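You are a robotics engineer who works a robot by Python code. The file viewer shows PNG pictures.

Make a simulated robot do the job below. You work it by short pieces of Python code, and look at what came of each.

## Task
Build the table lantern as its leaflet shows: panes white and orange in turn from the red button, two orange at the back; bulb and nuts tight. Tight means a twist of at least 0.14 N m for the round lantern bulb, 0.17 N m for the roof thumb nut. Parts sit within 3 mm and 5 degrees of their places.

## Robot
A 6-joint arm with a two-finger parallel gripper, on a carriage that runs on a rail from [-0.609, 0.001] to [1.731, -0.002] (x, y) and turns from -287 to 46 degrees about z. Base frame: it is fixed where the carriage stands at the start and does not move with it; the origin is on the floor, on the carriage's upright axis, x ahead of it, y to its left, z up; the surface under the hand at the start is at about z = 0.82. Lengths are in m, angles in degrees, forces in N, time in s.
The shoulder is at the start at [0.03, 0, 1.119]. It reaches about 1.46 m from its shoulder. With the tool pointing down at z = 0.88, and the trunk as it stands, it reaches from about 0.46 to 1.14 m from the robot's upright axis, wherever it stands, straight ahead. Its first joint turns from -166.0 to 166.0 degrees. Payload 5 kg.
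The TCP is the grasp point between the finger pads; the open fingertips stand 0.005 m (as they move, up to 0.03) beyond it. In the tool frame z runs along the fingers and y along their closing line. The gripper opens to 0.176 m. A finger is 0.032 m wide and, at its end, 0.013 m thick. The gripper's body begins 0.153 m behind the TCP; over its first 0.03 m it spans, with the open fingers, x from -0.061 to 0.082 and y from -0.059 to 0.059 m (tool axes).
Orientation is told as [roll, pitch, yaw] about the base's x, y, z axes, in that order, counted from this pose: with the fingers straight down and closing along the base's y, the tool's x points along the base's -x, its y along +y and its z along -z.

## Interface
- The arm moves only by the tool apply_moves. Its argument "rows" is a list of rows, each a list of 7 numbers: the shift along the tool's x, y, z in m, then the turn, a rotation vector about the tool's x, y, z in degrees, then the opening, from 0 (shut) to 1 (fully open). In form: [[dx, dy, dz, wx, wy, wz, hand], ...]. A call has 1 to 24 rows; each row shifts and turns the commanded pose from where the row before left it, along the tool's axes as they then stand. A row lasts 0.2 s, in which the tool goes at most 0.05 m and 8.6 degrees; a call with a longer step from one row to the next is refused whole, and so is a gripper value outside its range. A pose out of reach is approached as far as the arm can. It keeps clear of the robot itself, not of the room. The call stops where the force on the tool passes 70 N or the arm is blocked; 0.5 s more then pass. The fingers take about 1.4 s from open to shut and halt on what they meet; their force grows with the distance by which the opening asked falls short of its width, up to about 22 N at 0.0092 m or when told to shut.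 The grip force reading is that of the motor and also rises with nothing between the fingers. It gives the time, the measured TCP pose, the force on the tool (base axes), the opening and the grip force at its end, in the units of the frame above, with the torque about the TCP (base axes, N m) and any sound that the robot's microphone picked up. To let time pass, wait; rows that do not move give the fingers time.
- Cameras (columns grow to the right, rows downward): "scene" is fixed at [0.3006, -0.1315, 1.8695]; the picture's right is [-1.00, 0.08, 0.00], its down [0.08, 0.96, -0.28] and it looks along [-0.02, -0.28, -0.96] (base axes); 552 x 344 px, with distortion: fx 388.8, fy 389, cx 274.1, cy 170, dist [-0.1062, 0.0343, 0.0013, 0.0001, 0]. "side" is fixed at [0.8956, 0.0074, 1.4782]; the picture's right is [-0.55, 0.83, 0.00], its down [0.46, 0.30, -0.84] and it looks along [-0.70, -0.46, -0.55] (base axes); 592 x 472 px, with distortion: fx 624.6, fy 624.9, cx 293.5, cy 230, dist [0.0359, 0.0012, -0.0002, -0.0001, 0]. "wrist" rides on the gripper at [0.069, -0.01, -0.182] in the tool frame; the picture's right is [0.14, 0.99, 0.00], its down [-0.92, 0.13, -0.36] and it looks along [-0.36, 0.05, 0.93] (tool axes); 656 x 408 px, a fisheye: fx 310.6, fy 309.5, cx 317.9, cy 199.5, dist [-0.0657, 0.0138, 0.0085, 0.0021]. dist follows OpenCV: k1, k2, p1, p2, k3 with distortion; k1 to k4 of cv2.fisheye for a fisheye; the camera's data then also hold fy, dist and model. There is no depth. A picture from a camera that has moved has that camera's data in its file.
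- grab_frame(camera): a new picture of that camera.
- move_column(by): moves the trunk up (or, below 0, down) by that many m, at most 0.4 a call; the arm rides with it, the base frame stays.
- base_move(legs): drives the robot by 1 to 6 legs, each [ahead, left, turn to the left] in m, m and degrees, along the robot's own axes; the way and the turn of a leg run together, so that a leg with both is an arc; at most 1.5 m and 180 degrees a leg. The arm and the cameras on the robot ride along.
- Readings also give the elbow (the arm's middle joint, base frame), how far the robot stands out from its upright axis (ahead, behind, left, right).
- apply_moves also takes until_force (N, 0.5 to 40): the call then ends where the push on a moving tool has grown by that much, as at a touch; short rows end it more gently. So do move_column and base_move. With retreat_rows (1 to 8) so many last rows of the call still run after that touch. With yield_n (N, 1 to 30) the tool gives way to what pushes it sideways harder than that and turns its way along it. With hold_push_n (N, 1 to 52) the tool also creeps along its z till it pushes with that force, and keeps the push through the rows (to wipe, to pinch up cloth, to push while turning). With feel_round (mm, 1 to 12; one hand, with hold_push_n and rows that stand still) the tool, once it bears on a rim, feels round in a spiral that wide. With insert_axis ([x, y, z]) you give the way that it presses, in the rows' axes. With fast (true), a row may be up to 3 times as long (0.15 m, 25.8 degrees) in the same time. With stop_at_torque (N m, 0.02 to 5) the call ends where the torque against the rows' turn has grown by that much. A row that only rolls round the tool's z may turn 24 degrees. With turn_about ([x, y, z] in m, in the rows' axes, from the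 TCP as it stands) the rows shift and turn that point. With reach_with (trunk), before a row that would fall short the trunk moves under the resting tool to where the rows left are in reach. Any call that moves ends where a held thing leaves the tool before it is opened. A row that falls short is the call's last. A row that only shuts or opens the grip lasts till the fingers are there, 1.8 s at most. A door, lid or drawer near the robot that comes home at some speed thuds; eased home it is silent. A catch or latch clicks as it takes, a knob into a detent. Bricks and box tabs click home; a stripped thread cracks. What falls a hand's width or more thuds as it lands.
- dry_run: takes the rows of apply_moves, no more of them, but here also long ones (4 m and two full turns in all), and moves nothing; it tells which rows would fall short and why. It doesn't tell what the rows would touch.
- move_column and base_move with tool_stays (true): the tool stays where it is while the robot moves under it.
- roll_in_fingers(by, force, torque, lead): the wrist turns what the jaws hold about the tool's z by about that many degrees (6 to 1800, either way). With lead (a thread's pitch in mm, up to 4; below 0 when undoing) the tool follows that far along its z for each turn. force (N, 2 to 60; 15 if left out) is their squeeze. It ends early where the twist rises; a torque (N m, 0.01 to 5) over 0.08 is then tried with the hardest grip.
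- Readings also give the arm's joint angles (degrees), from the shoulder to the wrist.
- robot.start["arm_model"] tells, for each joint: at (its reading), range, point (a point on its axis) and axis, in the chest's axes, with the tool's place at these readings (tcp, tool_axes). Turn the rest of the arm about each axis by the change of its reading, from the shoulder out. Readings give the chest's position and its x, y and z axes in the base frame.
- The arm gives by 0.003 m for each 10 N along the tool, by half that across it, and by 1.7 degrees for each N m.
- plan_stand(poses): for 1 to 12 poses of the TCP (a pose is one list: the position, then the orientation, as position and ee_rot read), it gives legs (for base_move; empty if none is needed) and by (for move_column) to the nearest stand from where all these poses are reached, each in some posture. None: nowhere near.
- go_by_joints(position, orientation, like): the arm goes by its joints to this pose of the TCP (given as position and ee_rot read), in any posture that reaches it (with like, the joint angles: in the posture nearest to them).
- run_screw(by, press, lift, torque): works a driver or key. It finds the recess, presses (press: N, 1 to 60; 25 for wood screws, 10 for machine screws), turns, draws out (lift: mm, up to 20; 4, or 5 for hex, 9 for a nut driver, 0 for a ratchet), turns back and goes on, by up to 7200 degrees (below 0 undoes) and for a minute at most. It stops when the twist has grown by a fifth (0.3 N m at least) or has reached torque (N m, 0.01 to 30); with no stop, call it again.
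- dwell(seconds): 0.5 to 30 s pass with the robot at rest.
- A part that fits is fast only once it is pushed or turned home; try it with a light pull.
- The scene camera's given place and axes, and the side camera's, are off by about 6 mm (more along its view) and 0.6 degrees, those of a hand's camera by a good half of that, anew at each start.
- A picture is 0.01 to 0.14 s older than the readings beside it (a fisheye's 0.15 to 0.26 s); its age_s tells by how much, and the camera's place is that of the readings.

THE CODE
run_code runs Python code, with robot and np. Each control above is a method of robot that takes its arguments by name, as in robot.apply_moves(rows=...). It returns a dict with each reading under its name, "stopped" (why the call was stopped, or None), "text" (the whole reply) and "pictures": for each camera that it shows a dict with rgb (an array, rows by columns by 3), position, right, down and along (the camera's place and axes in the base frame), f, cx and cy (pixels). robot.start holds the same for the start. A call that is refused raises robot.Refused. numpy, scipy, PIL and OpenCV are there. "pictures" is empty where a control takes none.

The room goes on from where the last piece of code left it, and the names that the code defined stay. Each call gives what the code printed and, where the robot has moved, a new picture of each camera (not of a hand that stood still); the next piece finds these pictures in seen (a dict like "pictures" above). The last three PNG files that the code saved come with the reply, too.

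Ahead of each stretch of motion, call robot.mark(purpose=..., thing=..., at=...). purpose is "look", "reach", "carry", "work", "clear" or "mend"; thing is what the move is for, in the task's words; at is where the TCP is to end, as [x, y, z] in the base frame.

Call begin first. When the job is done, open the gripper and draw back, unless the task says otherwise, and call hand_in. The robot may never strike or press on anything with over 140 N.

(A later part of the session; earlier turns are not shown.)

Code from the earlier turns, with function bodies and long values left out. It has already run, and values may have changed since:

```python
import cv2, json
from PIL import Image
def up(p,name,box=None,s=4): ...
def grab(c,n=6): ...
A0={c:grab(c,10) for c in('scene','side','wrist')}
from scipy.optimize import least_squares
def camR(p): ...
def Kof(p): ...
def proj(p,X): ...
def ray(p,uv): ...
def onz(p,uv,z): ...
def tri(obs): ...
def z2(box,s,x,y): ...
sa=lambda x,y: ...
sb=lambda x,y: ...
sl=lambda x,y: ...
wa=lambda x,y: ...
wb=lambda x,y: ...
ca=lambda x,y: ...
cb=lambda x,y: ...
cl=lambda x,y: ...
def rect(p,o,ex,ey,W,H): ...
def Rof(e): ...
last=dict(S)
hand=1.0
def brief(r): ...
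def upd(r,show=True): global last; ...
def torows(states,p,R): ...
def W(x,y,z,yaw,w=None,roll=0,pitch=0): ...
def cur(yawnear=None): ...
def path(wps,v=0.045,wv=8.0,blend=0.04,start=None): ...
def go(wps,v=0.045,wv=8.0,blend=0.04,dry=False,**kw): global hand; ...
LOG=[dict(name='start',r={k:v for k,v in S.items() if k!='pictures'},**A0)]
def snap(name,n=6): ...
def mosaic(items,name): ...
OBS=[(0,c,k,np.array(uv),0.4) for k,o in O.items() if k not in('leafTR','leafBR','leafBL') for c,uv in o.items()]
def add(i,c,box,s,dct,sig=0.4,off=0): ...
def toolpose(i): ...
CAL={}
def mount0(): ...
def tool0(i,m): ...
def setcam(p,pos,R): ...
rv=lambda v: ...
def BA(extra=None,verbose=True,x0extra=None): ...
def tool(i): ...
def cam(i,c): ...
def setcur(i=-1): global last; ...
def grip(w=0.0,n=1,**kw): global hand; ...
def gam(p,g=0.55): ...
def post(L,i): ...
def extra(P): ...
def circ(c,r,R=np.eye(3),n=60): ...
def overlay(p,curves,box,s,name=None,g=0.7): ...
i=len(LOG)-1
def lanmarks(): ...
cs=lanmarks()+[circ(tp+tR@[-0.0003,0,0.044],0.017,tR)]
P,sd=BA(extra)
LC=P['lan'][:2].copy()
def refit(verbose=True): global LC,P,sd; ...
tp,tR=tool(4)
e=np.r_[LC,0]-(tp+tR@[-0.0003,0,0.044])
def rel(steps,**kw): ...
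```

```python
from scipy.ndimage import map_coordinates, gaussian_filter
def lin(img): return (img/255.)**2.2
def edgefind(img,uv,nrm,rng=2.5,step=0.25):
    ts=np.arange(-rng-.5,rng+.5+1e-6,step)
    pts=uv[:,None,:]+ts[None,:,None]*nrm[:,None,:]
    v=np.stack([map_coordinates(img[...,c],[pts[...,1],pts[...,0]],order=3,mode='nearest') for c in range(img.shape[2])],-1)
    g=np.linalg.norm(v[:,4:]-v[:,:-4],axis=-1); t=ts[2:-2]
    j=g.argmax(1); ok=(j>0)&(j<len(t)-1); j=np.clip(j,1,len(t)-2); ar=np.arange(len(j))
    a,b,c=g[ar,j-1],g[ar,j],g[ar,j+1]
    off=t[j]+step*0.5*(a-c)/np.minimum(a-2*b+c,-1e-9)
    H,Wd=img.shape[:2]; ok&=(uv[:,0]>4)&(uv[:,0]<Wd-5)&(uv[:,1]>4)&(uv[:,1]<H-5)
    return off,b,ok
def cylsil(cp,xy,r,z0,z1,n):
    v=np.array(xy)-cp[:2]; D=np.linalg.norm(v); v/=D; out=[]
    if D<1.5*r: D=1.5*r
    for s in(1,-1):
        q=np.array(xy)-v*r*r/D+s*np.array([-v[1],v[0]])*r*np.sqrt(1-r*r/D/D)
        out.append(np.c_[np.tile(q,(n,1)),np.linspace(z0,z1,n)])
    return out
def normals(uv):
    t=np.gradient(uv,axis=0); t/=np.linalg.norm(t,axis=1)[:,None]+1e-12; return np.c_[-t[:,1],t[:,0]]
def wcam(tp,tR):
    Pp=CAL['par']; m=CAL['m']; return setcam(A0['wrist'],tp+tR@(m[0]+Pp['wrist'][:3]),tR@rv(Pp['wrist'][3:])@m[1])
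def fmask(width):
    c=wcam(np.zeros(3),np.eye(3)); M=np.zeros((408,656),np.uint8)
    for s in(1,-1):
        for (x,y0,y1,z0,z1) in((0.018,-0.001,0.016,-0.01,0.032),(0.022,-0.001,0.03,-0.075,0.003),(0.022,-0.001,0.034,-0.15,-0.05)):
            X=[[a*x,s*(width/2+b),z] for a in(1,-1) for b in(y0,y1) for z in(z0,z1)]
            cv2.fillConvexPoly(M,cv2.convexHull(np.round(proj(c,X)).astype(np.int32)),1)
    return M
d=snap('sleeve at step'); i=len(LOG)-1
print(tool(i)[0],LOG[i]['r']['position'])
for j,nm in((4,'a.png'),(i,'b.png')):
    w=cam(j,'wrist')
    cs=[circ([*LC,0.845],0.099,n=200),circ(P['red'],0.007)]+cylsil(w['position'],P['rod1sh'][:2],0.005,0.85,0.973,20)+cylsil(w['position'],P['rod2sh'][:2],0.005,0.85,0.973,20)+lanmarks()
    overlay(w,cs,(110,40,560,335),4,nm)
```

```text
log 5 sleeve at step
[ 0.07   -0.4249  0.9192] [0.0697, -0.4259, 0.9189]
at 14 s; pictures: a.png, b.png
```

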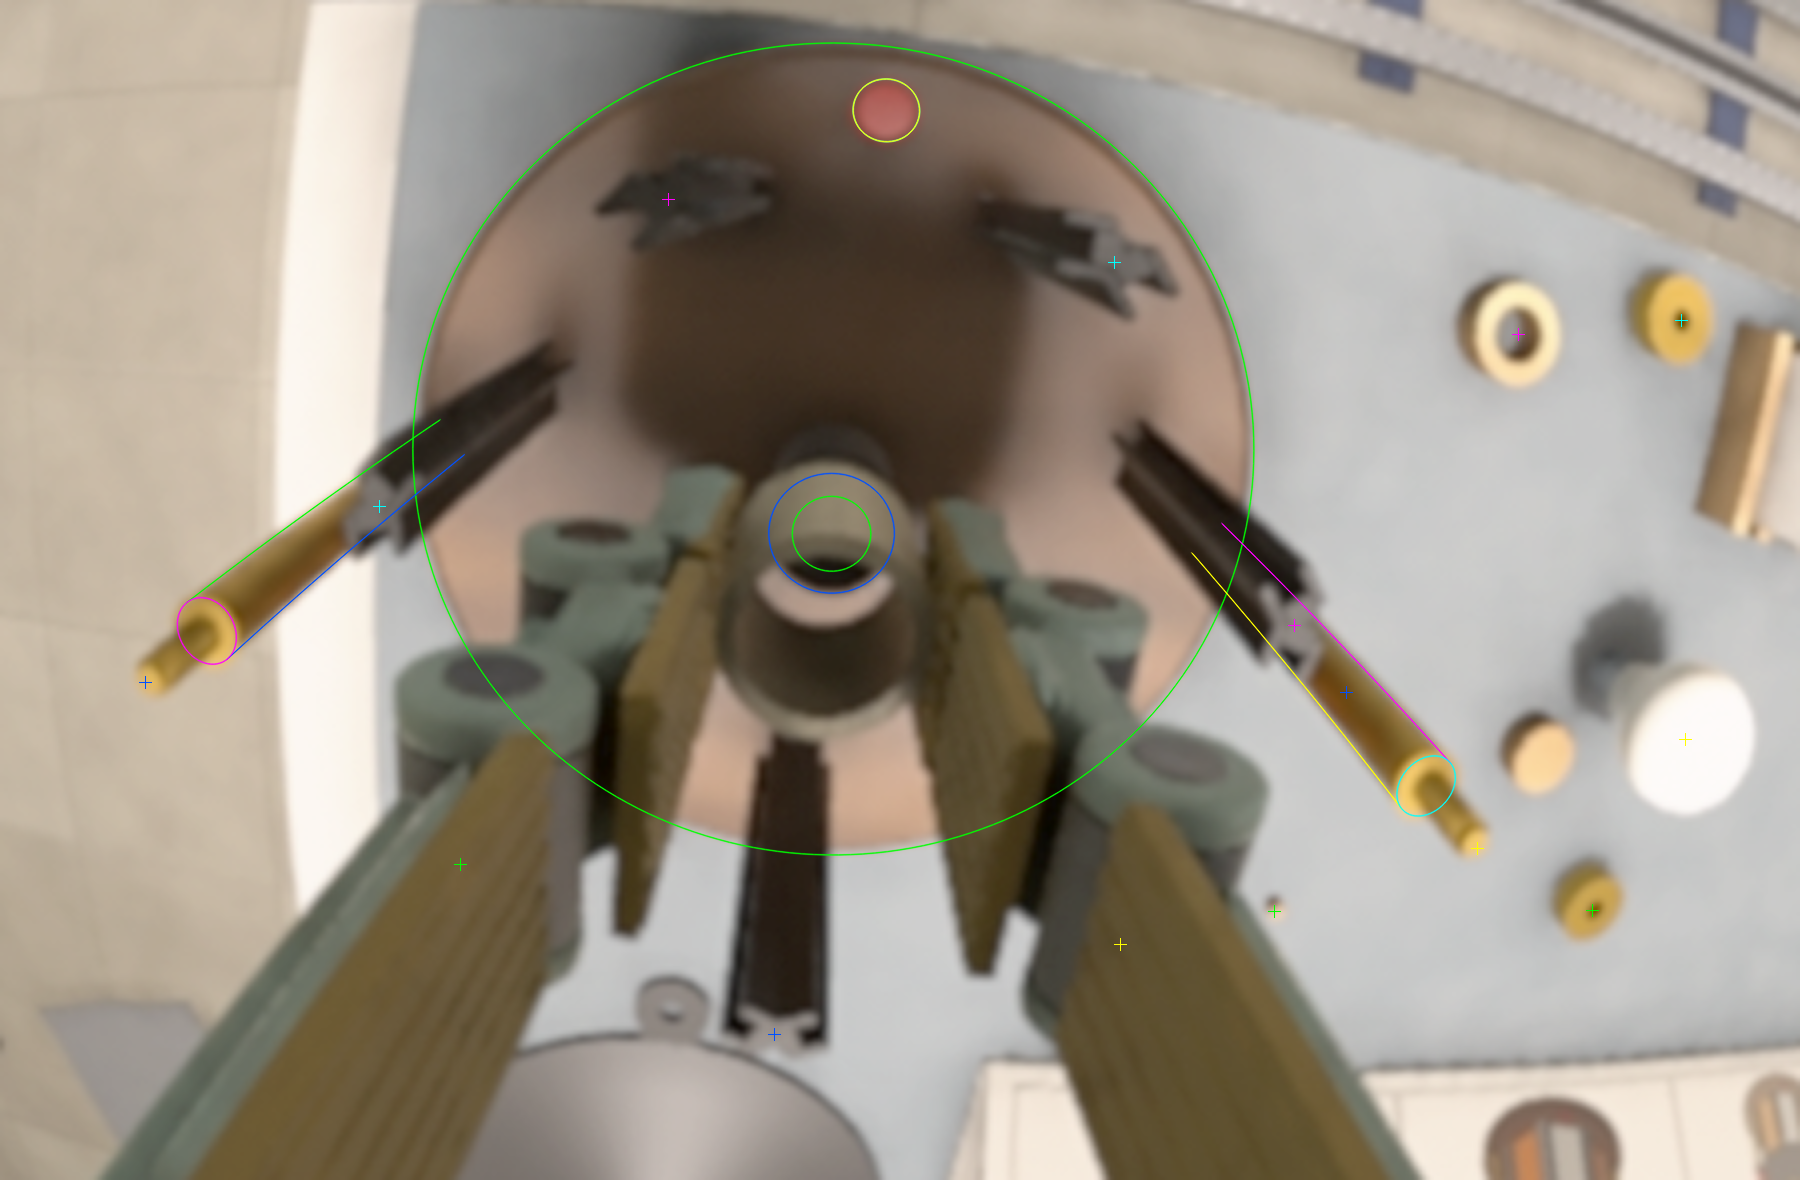

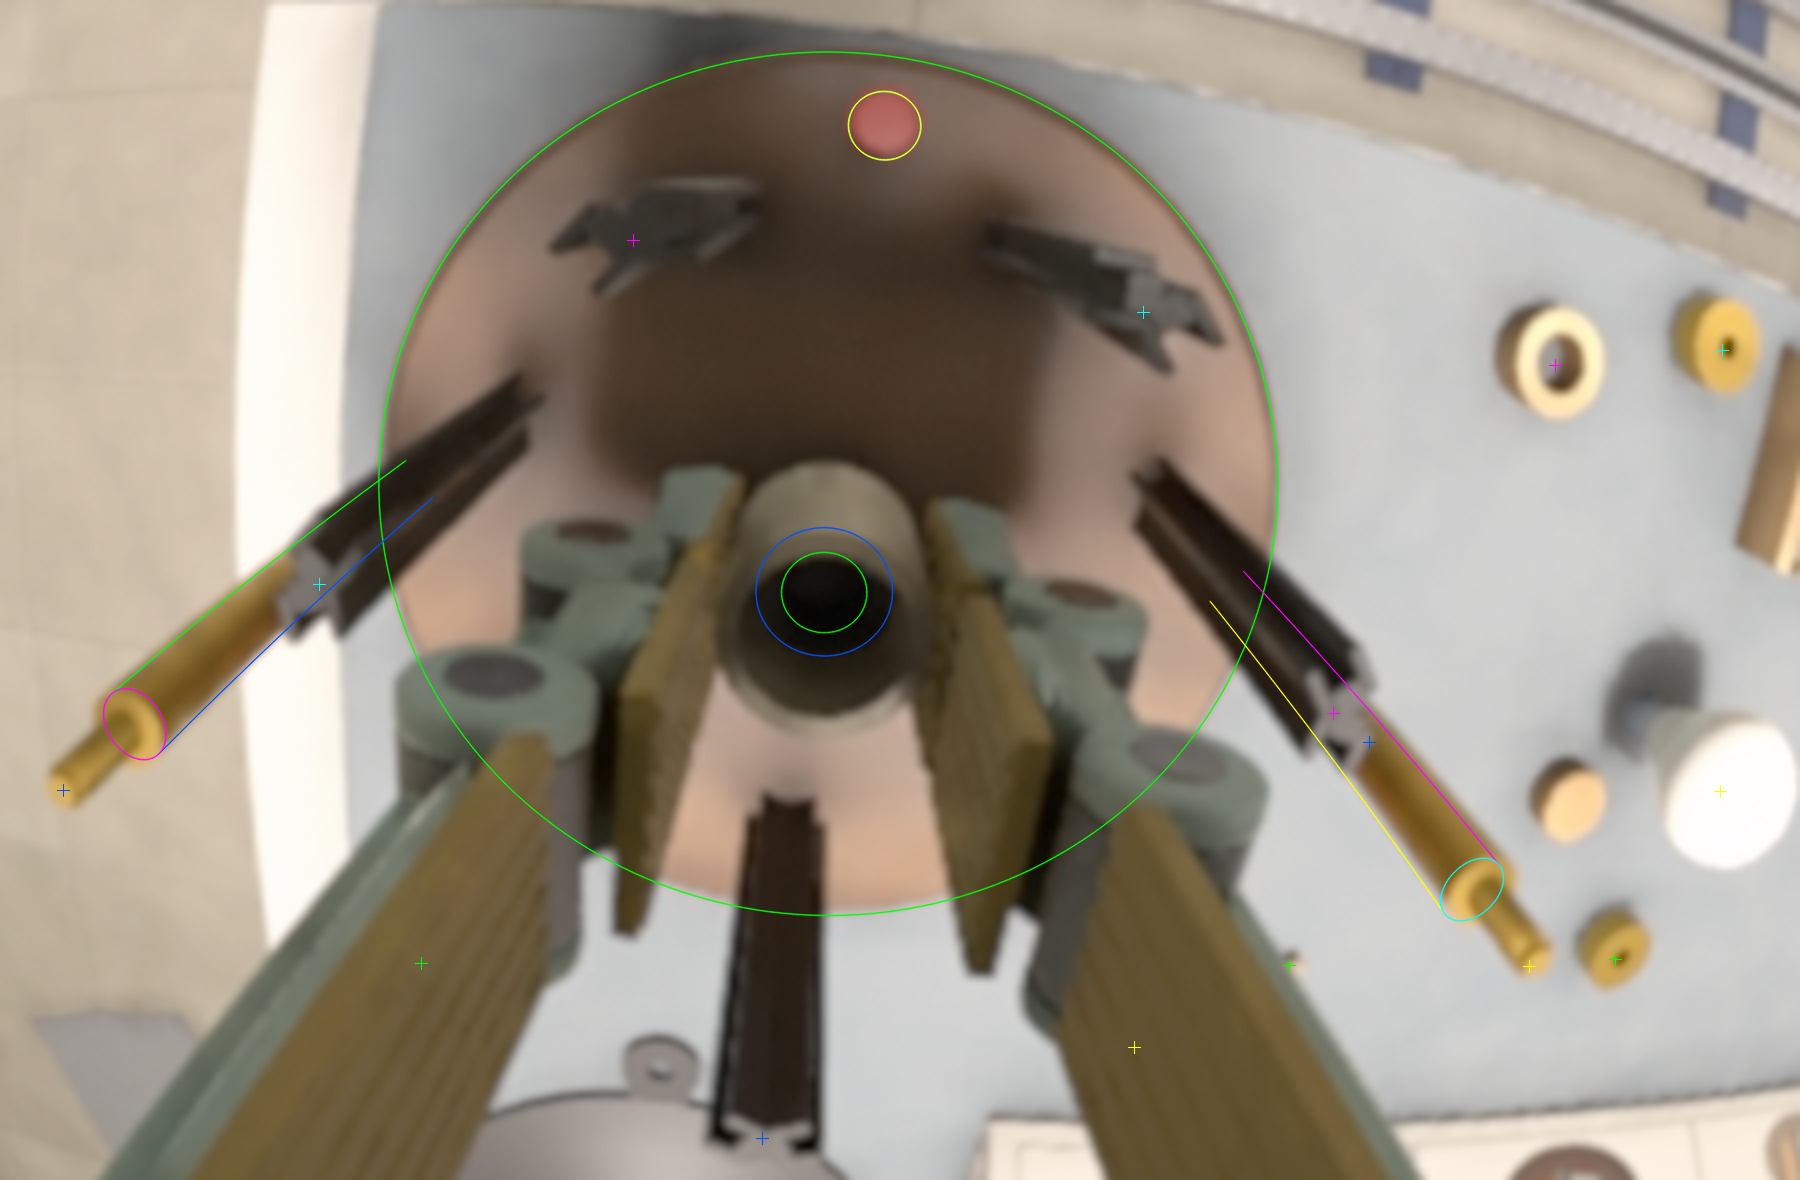

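```python
add(5,'wrist',(110,40),4,dict(red=(885,121),rod1sh=(1480,886),rod2sh=(135,724),ring=(1561,363),nutB=(1728,348),nutA=(1622,957),peg=(1572,806),p3=(764,1136),ear1=(662,1070),pin2=(1294,968)))
add(4,'wrist',(110,40),4,dict(p3=(777,1029),ear1=(673,1009),pin2=(1274,910)))
def locate(i,obs=None,show=True):
    os=[o for o in OBS if o[0]==i and o[1]=='wrist' and o[2][0]!='F'] if obs is None else obs
    p0,Rr=tool0(i,CAL['m'])
    def f(x):
        c=wcam(p0+x[:3],rv(x[3:])@Rr)
        e=(proj(c,[P[o[2]] for o in os])-[o[3] for o in os])/np.array([o[4] for o in os])[:,None]
        return np.r_[e.ravel(),x[:3]/0.0006,x[3:]/np.radians(0.08)]
    s=least_squares(f,np.zeros(6),x_scale=1e-3,loss='soft_l1',f_scale=2); CAL['par']['t%d'%i]=s.x
    if show: print('corr',s.x[:3]*1e3,np.degrees(s.x[3:]),'res',np.round(s.fun[:-6],1))
locate(5); setcur(5)
overlay(cam(5,'side'),[circ([*LC,0.875],0.017),circ([*LC,0.8485],0.013)],(315,180,385,260),14,'b.png');
overlay(cam(0,'side'),[circ([*LC,0.875],0.013),circ([*LC,0.8485],0.013)],(325,200,365,250),22,'a.png',g=0.45);
```

```text
corr [-0.5076 -0.6776 -0.7614] [ 0.0657  0.0736 -0.0995] res [ 1.3  0.8 -0.3  0.9 -0.8 -0.8 -1.   0.1 -1.  -0.5 -1.3  0.8  0.7 -0.2  1.   2.1  0.2 -4.3 -0.5 -1.7]
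tool [  0.0694  -0.4256   0.9185  -0.1473  -0.0257 -90.0303   0.    ]
at 14 s; pictures: b.png, a.png
```

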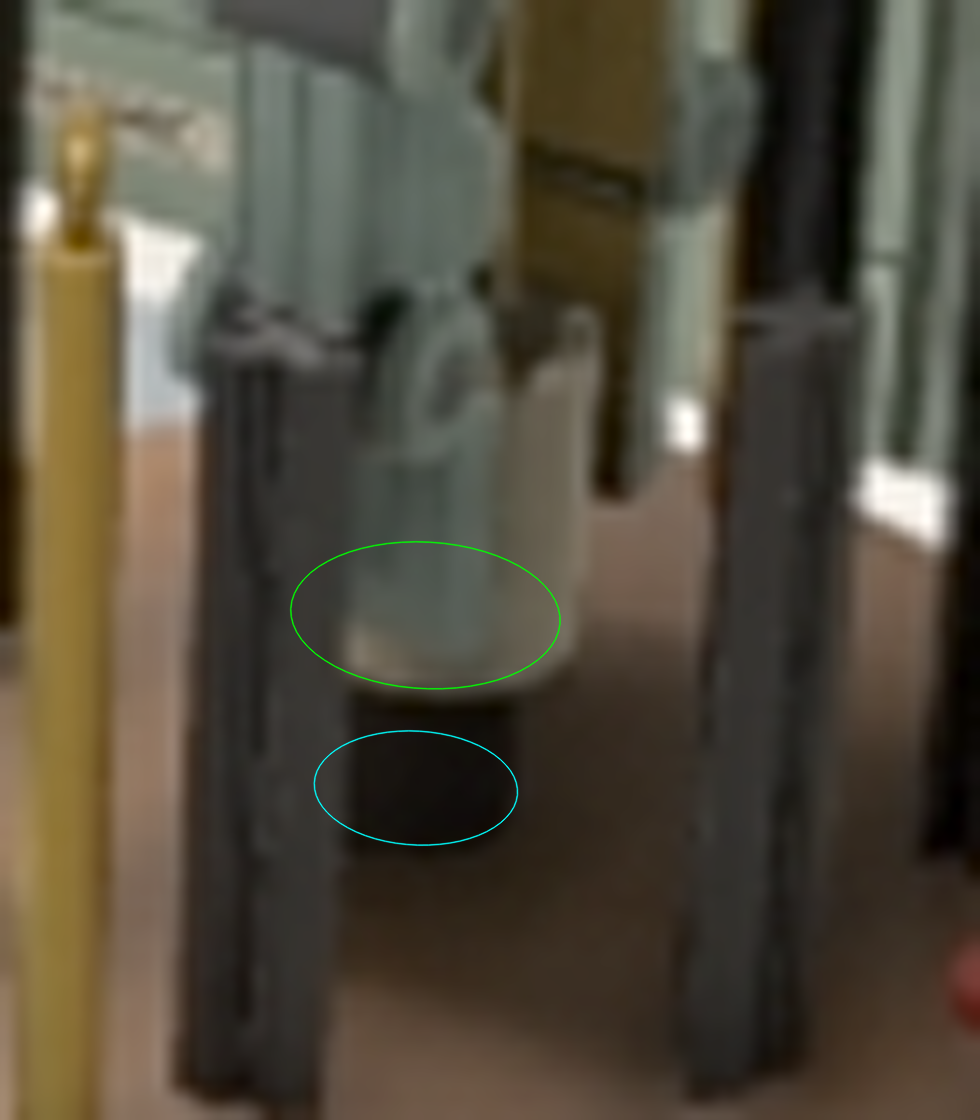

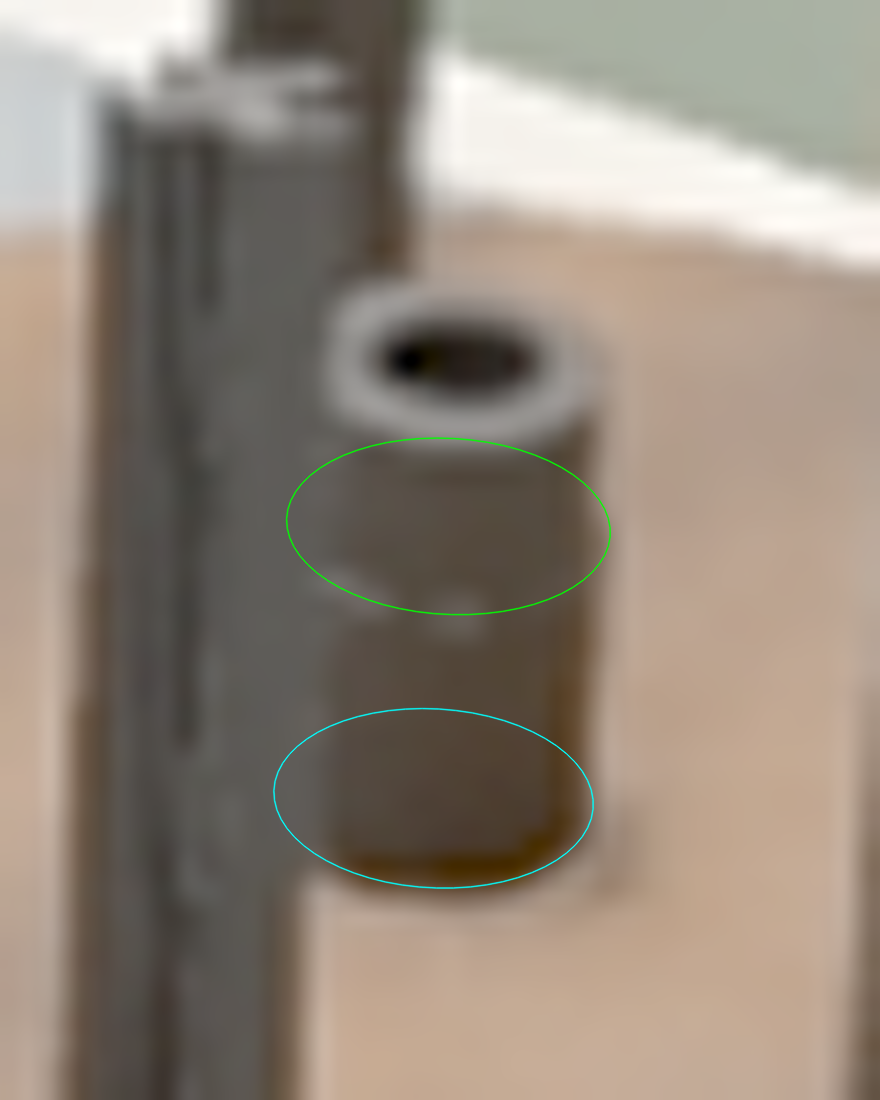

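```python
r=rel([[0.0006,-0.0018,0.0]]+[[0,0,-0.002]]*2+[[0,0,-0.004]]*7,until_force=8)
```

```text
t 15.3 position=[0.0714, -0.4291, 0.9181] ee_rot=[-0.1, -0.1, -89.9] contact_f=[-0.5, 0.3, -0.6] wrist_tor=[-0.01, -0.04, -0.02] gripper_w=0.0322 grip_forc=21.4 q [51.7, 27.3, 0.0, 131.9, -0.4, 20.8, 38.9] | joints allow a turn about the tool's z of: [130.0, -210.0] stopped in row 4: the force on the tool changed by as much as was asked; the commanded pose now lies on the row's line, as far along as the tool got
at 15 s; pictures: scene, wrist, side
```

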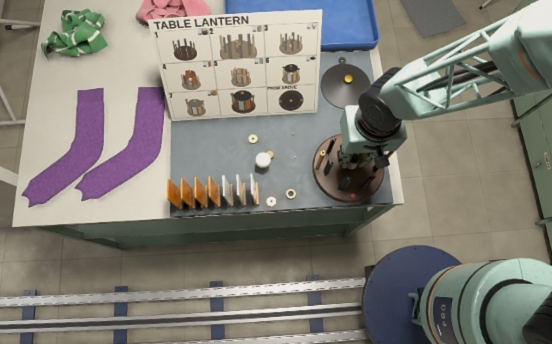

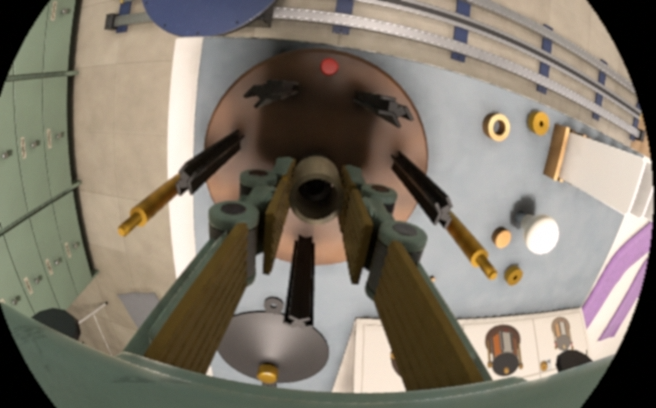

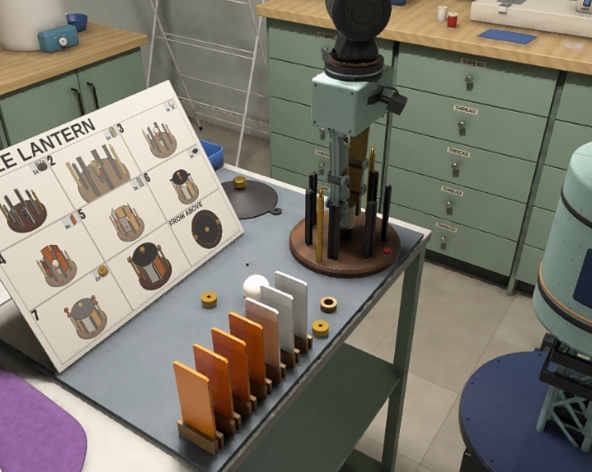

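```python
GEO=dict(rb=0.098,zb=0.8455,rr=0.005)
def lancurves(cp):
    cs=[('base',circ([*LC,GEO['zb']],GEO['rb'],n=120)),('red',circ(P['red'],0.007,n=20))]
    for k in('rod1sh','rod2sh'):
        a,b=cylsil(cp,P[k][:2],GEO['rr'],0.875,0.970,20); cs+=[(k,a),(k,b[::-1])]
        a,b=cylsil(cp,P[k][:2],0.0025,0.981,0.988,4); cs+=[(k+'s',a),(k+'s',b[::-1])]
    return cs
def edgeloc(i,curvefun=lancurves,mask=None,name=None,show=True,iters=3):
    i%=len(LOG); p0,Rr=tool0(i,CAL['m']); img=lin(LOG[i]['wrist']['rgb'])
    M=fmask(LOG[i]['r']['gripper_width'])
    if mask is not None: M=M|mask
    M=cv2.dilate(M,np.ones((7,7),np.uint8)); x=np.zeros(6)
    for it in range(iters):
        c=wcam(p0+x[:3],rv(x[3:6])@Rr); X=[];N=[];U=[];G=[]
        cs=curvefun(c['position']); gn=sorted({g for g,_ in cs})
        allX=np.vstack([C for _,C in cs]); uv=proj(c,allX); n=np.vstack([normals(proj(c,C)) for _,C in cs]); G=np.concatenate([[gn.index(g)]*len(C) for g,C in cs])
        off,st,ok=edgefind(img,uv,n,3 if it==0 else 1.5)
        ok&=st>0.02; ui=np.clip(np.round(uv).astype(int),0,[655,407]); ok&=M[ui[:,1],ui[:,0]]==0
        X=allX[ok];N=n[ok];U=(uv+off[:,None]*n)[ok];G=G[ok]
        def f(y):
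            c=wcam(p0+y[:3],rv(y[3:6])@Rr)
            e=((proj(c,X)-U)*N).sum(1)+y[6:][G]*1e3
            e=np.sign(e)*np.sqrt(np.log1p((e/0.35)**2))*0.35/0.45
            return np.r_[e,y[:3]/0.0006,y[3:6]/np.radians(0.07),y[6:]*1e3/0.15]
        s=least_squares(f,np.r_[x[:6],np.zeros(len(gn))],x_scale=1e-3); x=s.x
    CAL['par']['t%d'%i]=x[:6]; sdv=np.sqrt(np.diag(np.linalg.inv(s.jac.T@s.jac)))
    if show: print('loc',i,'corr',np.round(x[:3]*1e3,2),np.round(np.degrees(x[3:6]),2),'sd',np.round(sdv[:3]*1e3,2),'n',len(X),'med',np.round(np.median(np.abs(s.fun[:len(X)]))*.45,2),dict(zip(gn,np.round(x[6:]*1e3,2).tolist())),tool(i)[0])
    return U
d=snap('sleeve at step 2')
for j in(3,4,5,6):
    print(tool(j)[0]); edgeloc(j)
```

```text
log 6 sleeve at step 2
[ 0.0776 -0.4377  1.0635]
loc 3 corr [ 0.18 -0.41 -1.25] [-0.07 -0.12 -0.15] sd [0.22 0.16 0.51] n 173 med 0.2 {'base': 0.66, 'red': -0.27, 'rod1sh': -0.25, 'rod1shs': 0.01, 'rod2sh': -0.18, 'rod2shs': -0.09} [ 0.0779 -0.4379  1.0625]
[ 0.0694 -0.4294  0.9408]
loc 4 corr [-0.27 -0.63 -0.28] [-0.07 -0.05 -0.05] sd [0.11 0.07 0.38] n 131 med 0.16 {'base': 0.13, 'red': -0.14, 'rod1sh': -0.07, 'rod1shs': -0.06, 'rod2sh': -0.01, 'rod2shs': -0.1} [ 0.0692 -0.43    0.9403]
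[ 0.0694 -0.4256  0.9185]
loc 5 corr [-0.3  -1.53 -1.45] [-0.07 -0.09 -0.07] sd [0.09 0.06 0.35] n 103 med 0.14 {'base': 0.34, 'red': -0.12, 'rod1sh': 0.03, 'rod1shs': -0.04, 'rod2sh': 0.07, 'rod2shs': 0.0} [ 0.0697 -0.4264  0.9178]
[ 0.072  -0.4281  0.9179]
loc 6 corr [-0.28 -0.98 -0.52] [-0.13 -0.12 -0.12] sd [0.1  0.06 0.35] n 104 med 0.13 {'base': 0.22, 'red': -0.15, 'rod1sh': 0.03, 'rod1shs': -0.05, 'rod2sh': 0.1, 'rod2shs': 0.03} [ 0.0717 -0.4291  0.9174]
at 15 s; pictures: none, as the robot has not moved
```

```python
robot.mark(purpose='work',thing='socket sleeve',at=[*LC,0.891])
r=upd(robot.apply_moves(rows=[[0,0,0,0,0,0,0.0]]*8,hold_push_n=20,feel_round=3))
```

```text
t 34.6 position=[0.0702, -0.4279, 0.8878] ee_rot=[-0.2, 0.9, -91.0] contact_f=[7.0, 5.5, 8.8] wrist_tor=[0.11, -0.08, -0.01] gripper_w=0.0322 grip_forc=21.9 q [52.3, 30.4, 0.0, 132.2, 1.5, 18.4, 37.4] | mean force: [-0.41, 0.38, 6.36] joints allow a turn about the tool's z of: [130.0, -210.0] the tool went since the first touch: [0.0003, 0.0008, -0.0021]
at 35 s; pictures: scene, wrist, side
```

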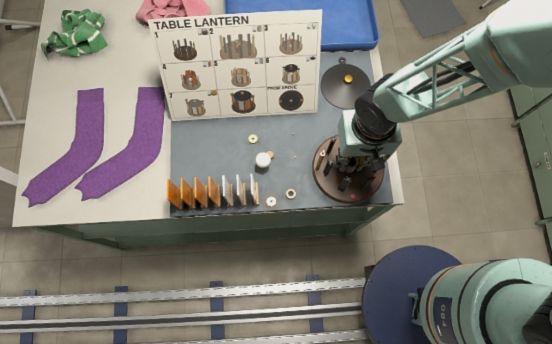

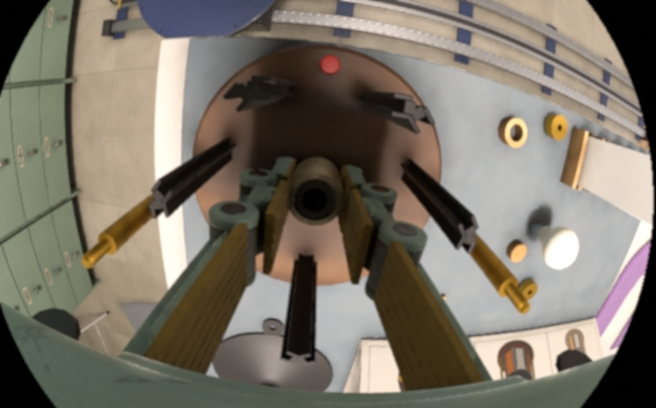

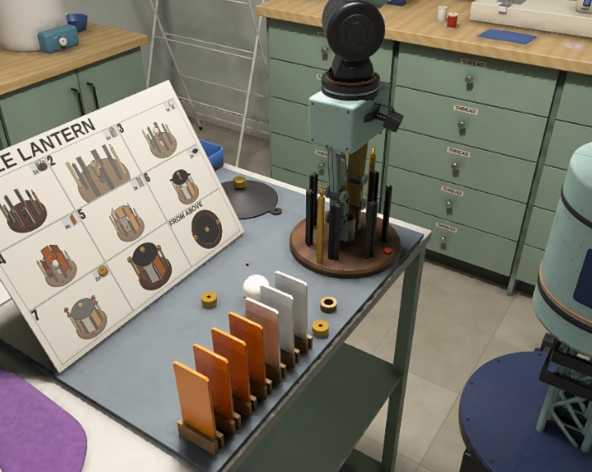

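```python
d=snap('sleeve down'); i=len(LOG)-1
print(tool(i)[0])
cs=[circ([*LC,0.8475],0.017),circ([*LC,GEO['zb']],GEO['rb'],n=120)]+lanmarks()
a=overlay(cam(i,'side'),cs,(280,140,410,285),6);b=overlay(cam(6,'side'),cs,(280,140,410,285),6)
Image.fromarray(np.hstack([b,a])).save('a.png')
overlay(cam(i,'wrist'),cs,(70,30,600,380),3,'b.png');
```

```text
log 7 sleeve down
[ 0.0709 -0.4274  0.8882]
at 35 s; pictures: a.png, b.png
```

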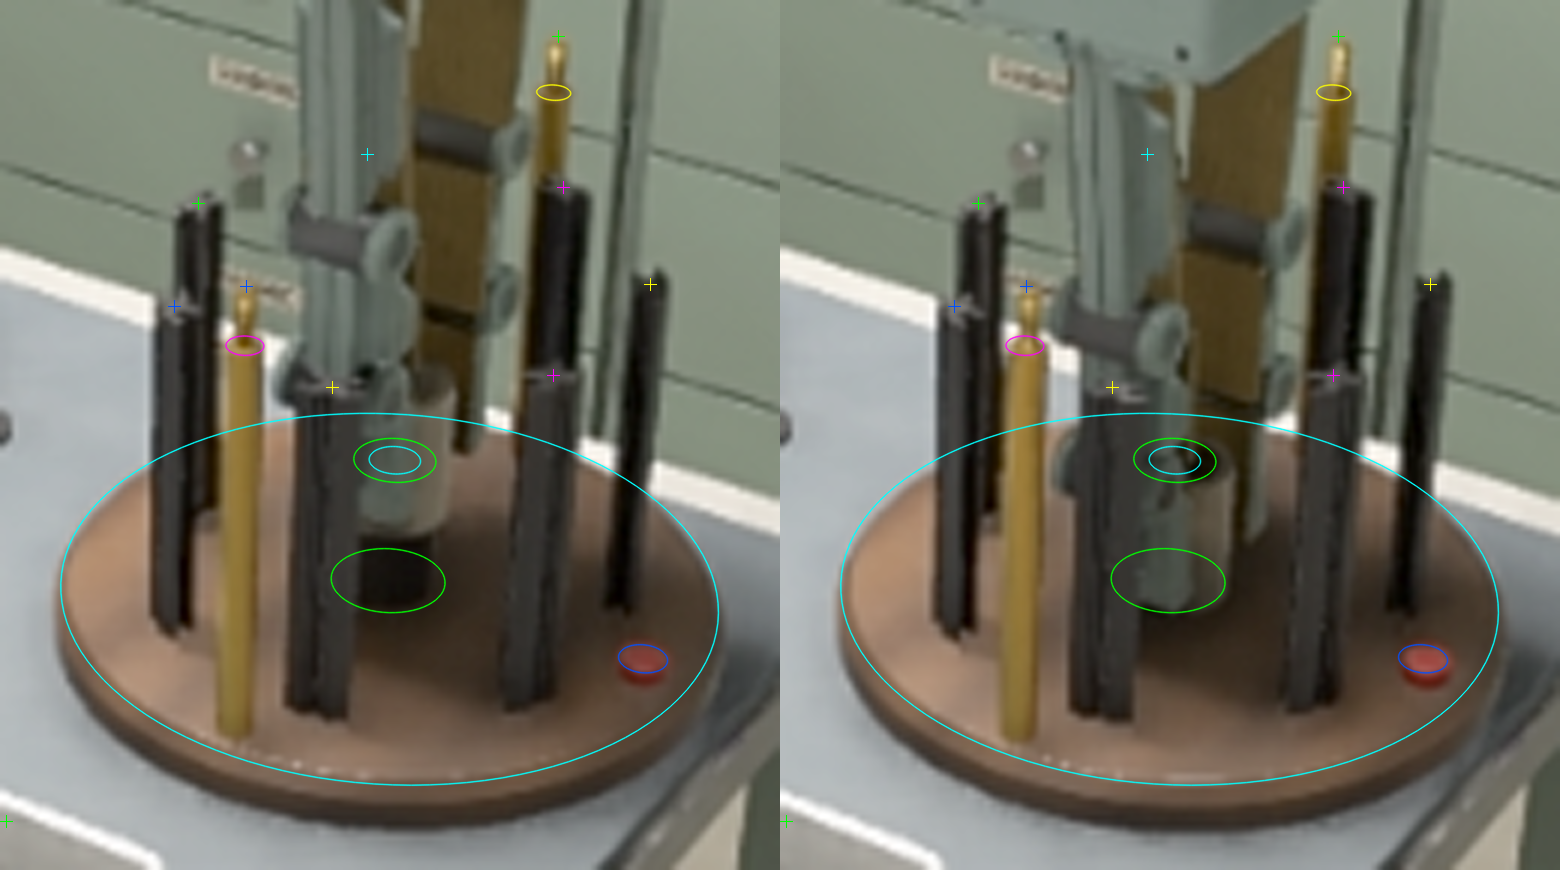

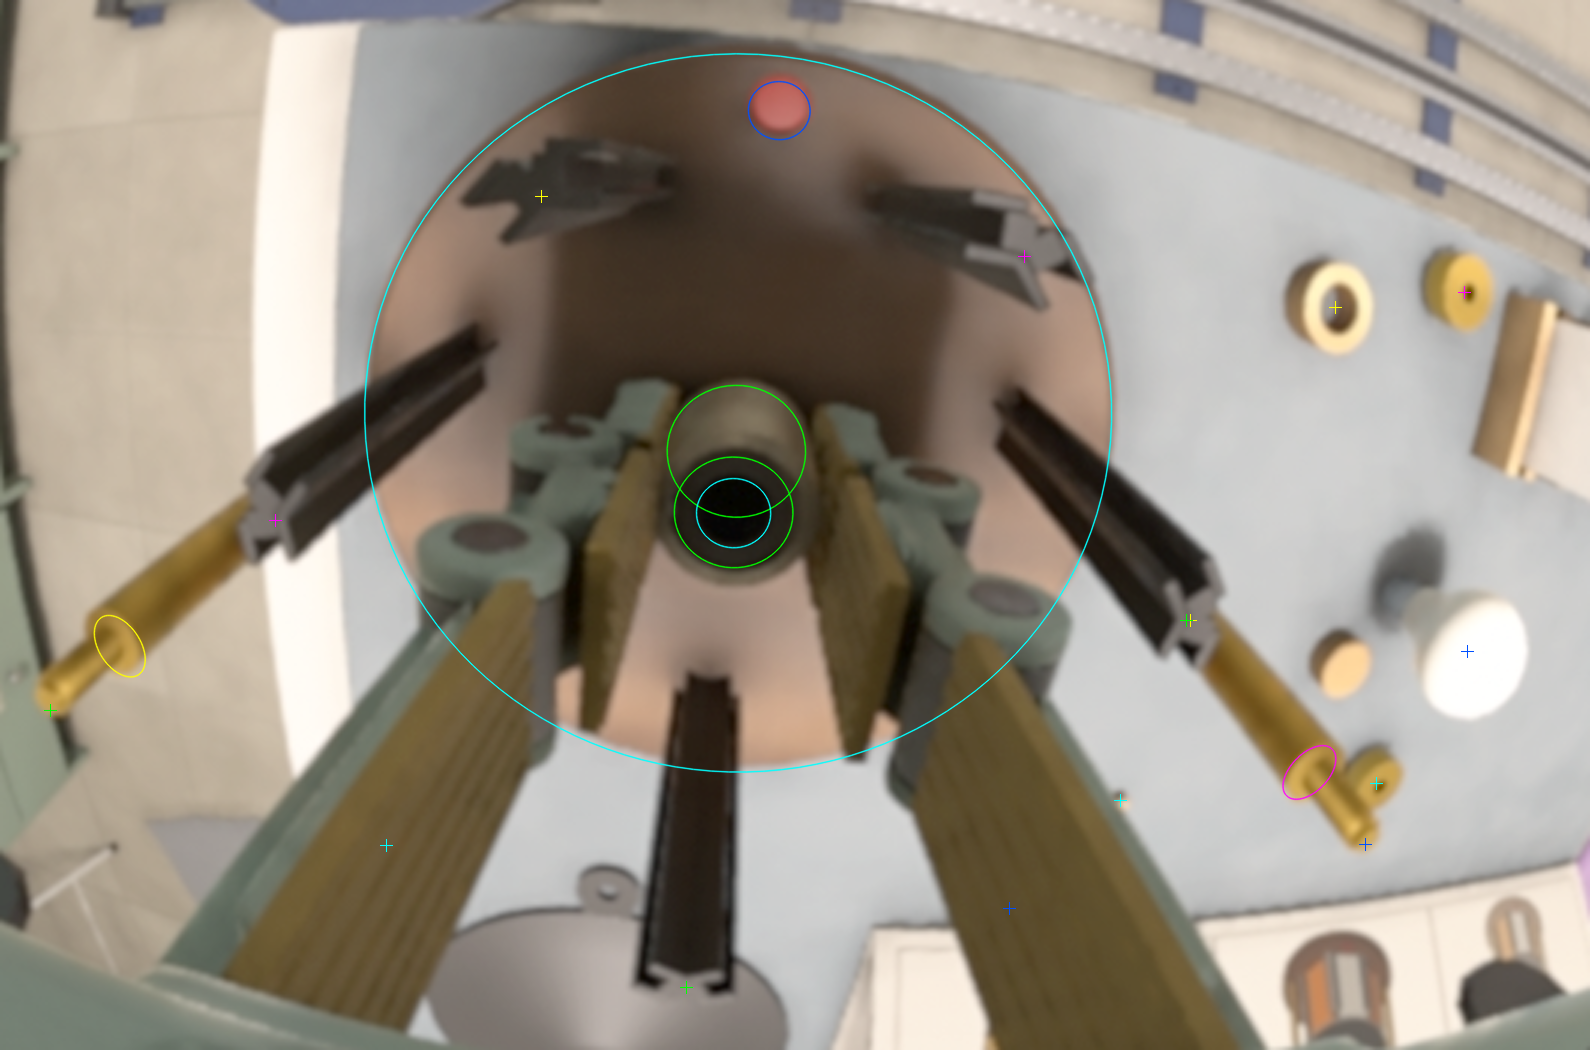

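```python
r=rel([[0.001,0.0008,-0.001],[0,0,-0.002],[0,0,0],[0,0,0]])
```

```text
t 35.4 position=[0.07, -0.4278, 0.8875] ee_rot=[-0.1, 0.8, -91.0] contact_f=[4.9, 1.5, 14.5] wrist_tor=[0.04, -0.12, -0.03] gripper_w=0.0322 grip_forc=21.7 q [52.2, 30.4, 0.0, 132.2, 1.6, 18.3, 37.4] | mean force: [4.06, 1.69, 13.86] joints allow a turn about the tool's z of: [130.0, -210.0]
at 35 s; pictures: scene, wrist, side
```

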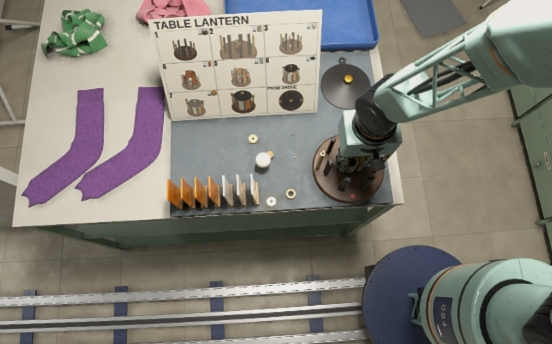

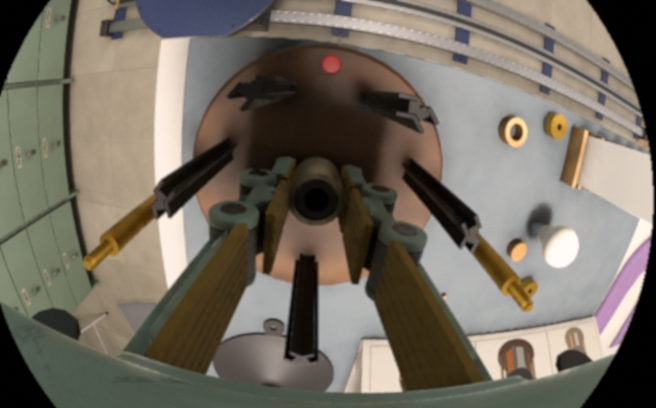

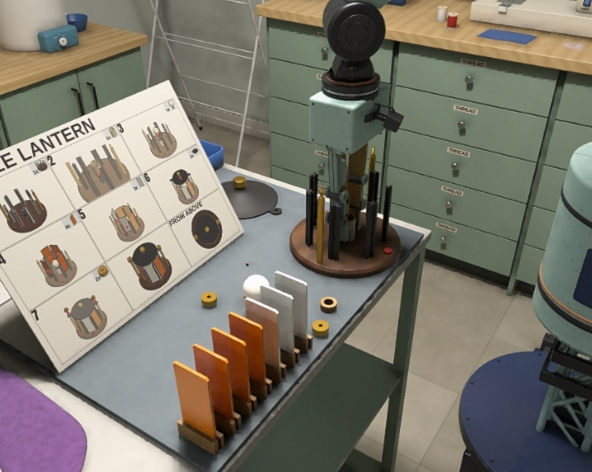

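```python
r=rel([[0.0005,0.0002,-0.004],[0,0,0],[0,0,0]])
fz=r['contact_force'][2]
up_=fz*0.00033+0.001
r=rel([[0,0,up_/3]]*3+[[0,0,0]]*3)
d=snap('sleeve pull'); i=len(LOG)-1
mosaic([(gam(LOG[7]['side']),(320,195,375,255),12),(gam(d['side']),(320,195,375,255),12)],'a.png')
mosaic([(gam(LOG[7]['wrist']),(275,145,360,235),8),(gam(d['wrist']),(275,145,360,235),8)],'b.png')
```

```text
t 36.1 position=[0.0705, -0.4274, 0.8846] ee_rot=[-0.1, 0.8, -91.1] contact_f=[3.0, 1.1, 14.1] wrist_tor=[0.03, -0.1, 0.01] gripper_w=0.0322 grip_forc=21.2 q [52.2, 30.7, 0.0, 132.3, 1.5, 17.7, 37.6] | mean force: [2.99, 1.12, 15.98] joints allow a turn about the tool's z of: [130.0, -210.0]
t 37.4 position=[0.0706, -0.4274, 0.8847] ee_rot=[-0.3, 0.9, -91.1] contact_f=[0.1, 0.2, -0.1] wrist_tor=[0.02, 0.01, 0.01] gripper_w=0.0322 grip_forc=21.7 q [52.1, 30.7, 0.0, 132.2, 1.1, 18.0, 38.0] | mean force: [0.33, 0.2, -0.49] joints allow a turn about the tool's z of: [130.0, -210.0]
log 8 sleeve pull
at 37 s; pictures: scene, wrist, side, a.png, b.png
```

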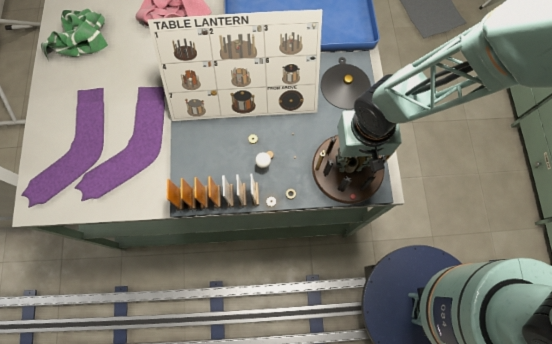

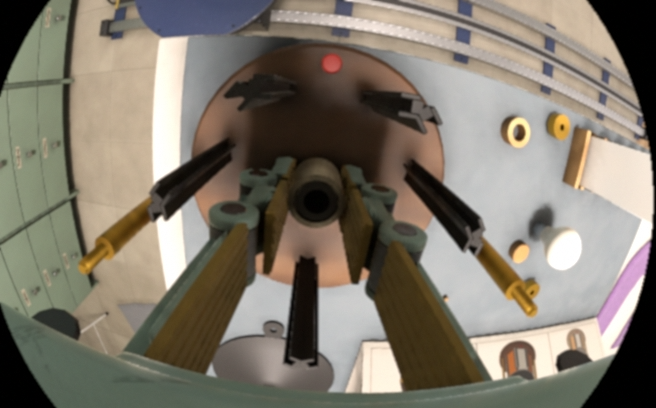

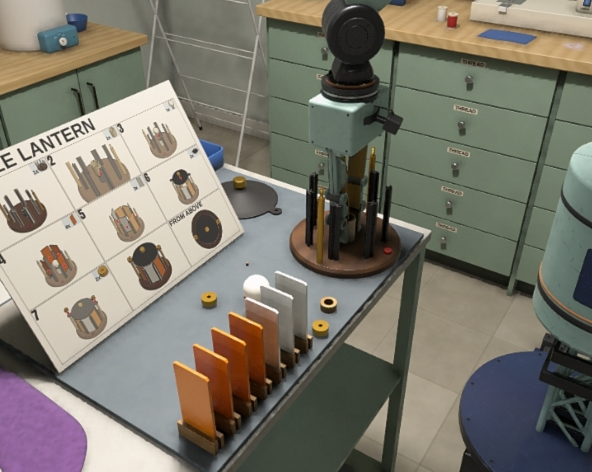

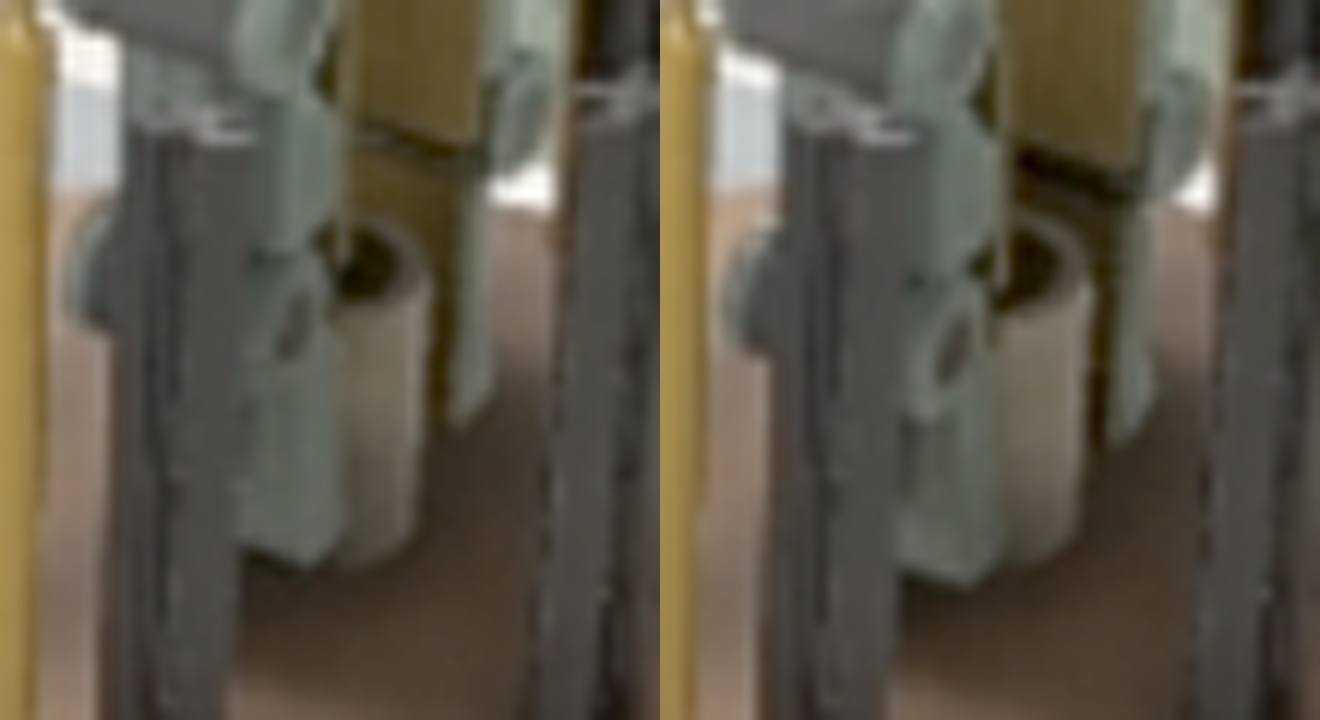

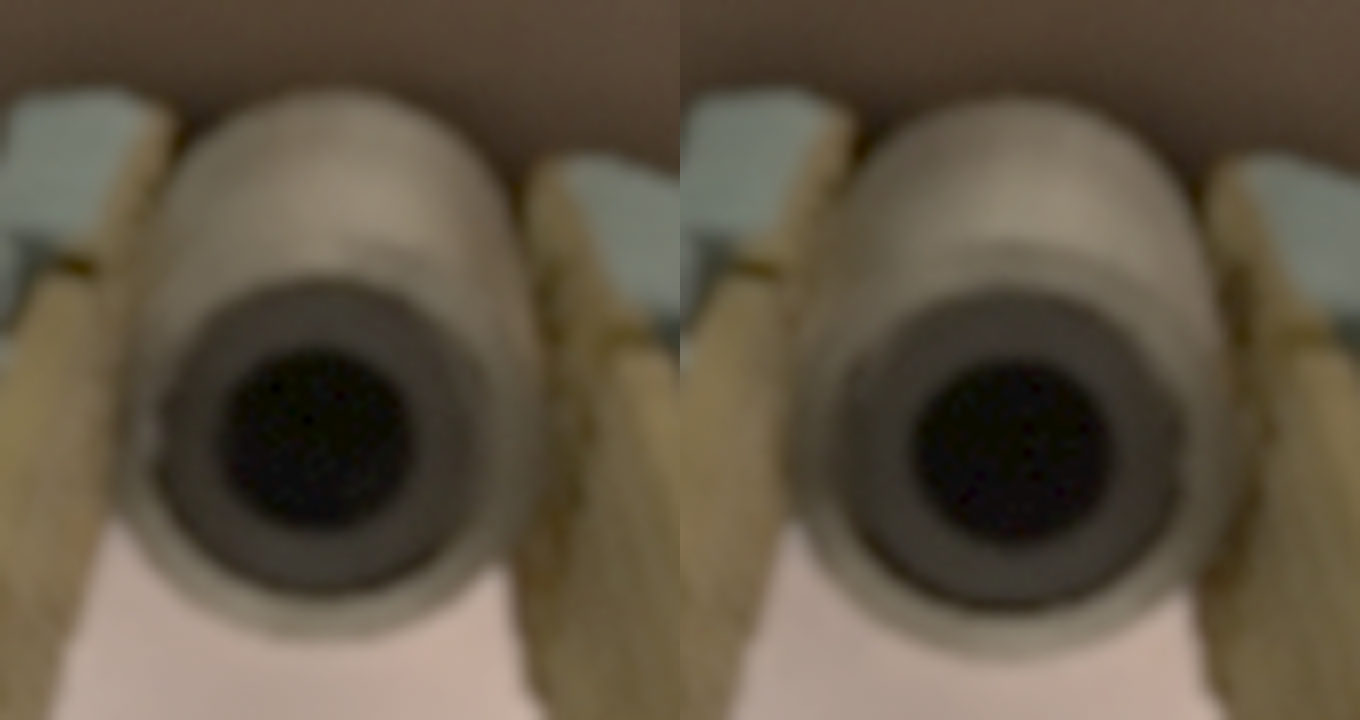

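```python
robot.mark(purpose='clear',thing='socket sleeve',at=[0.0706,-0.4274,1.04])
grip(0.048)
c=cur(); bx,by,bz=P['bulb']
robot.mark(purpose='reach',thing='round lantern bulb',at=[bx,by,0.895])
r=go([W(c[0],c[1],0.99,-90,0.048),W(c[0],c[1],1.055,-90,0.052),W(bx,by,1.04,-90,0.062),W(bx,by,0.895,-90,0.062)],blend=[0.01,0.035,0.05])
d=snap('at bulb'); i=len(LOG)-1
def sph(cp,c,r):
    v=c-cp; D=np.linalg.norm(v); v=v/D; a=np.cross(v,[1,0,0]); a/=np.linalg.norm(a)
    return circ(c-v*r*r/D,r*np.sqrt(1-r*r/D/D),np.array([a,np.cross(v,a),v]).T)
w=cam(i,'wrist'); tp,tR=tool(i); print(tp,tR.T@(P['bulb']-tp))
overlay(w,[sph(w['position'],P['bulb'],0.02),sph(w['position'],tp+tR@[0,0,tp[2]-bz],0.02),circ([bx,by,0.828],0.007)],(250,130,390,260),9,'a.png');
overlay(w,lanmarks(),(0,20,330,330),4,'b.png');
```

```text
t 38.2 position=[0.0692, -0.4278, 0.885] ee_rot=[-0.3, 0.9, -91.1] contact_f=[-0.3, 0.3, -0.1] wrist_tor=[0.0, -0.02, 0.01] gripper_w=0.0479 grip_forc=0.0 q [52.2, 30.7, 0.0, 132.3, 1.2, 18.0, 37.8] | mean force: [0.53, 0.26, 0.0] joints allow a turn about the tool's z of: [130.0, -210.0]
t 41.5 position=[0.3038, -0.4507, 0.895] ee_rot=[-0.1, 0.0, -90.3] contact_f=[-0.5, 0.3, -0.5] wrist_tor=[-0.05, -0.01, 0.01] gripper_w=0.0628 grip_forc=0.1 q [38.5, 38.3, 0.0, 109.1, -0.1, 32.6, 52.0] | joints allow a turn about the tool's z of: [120.0, -220.0]
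log 9 at bulb
[ 0.3039 -0.4509  0.895 ] [-0.0007  0.0002  0.0168]
at 41 s; pictures: scene, wrist, side, a.png, b.png
```

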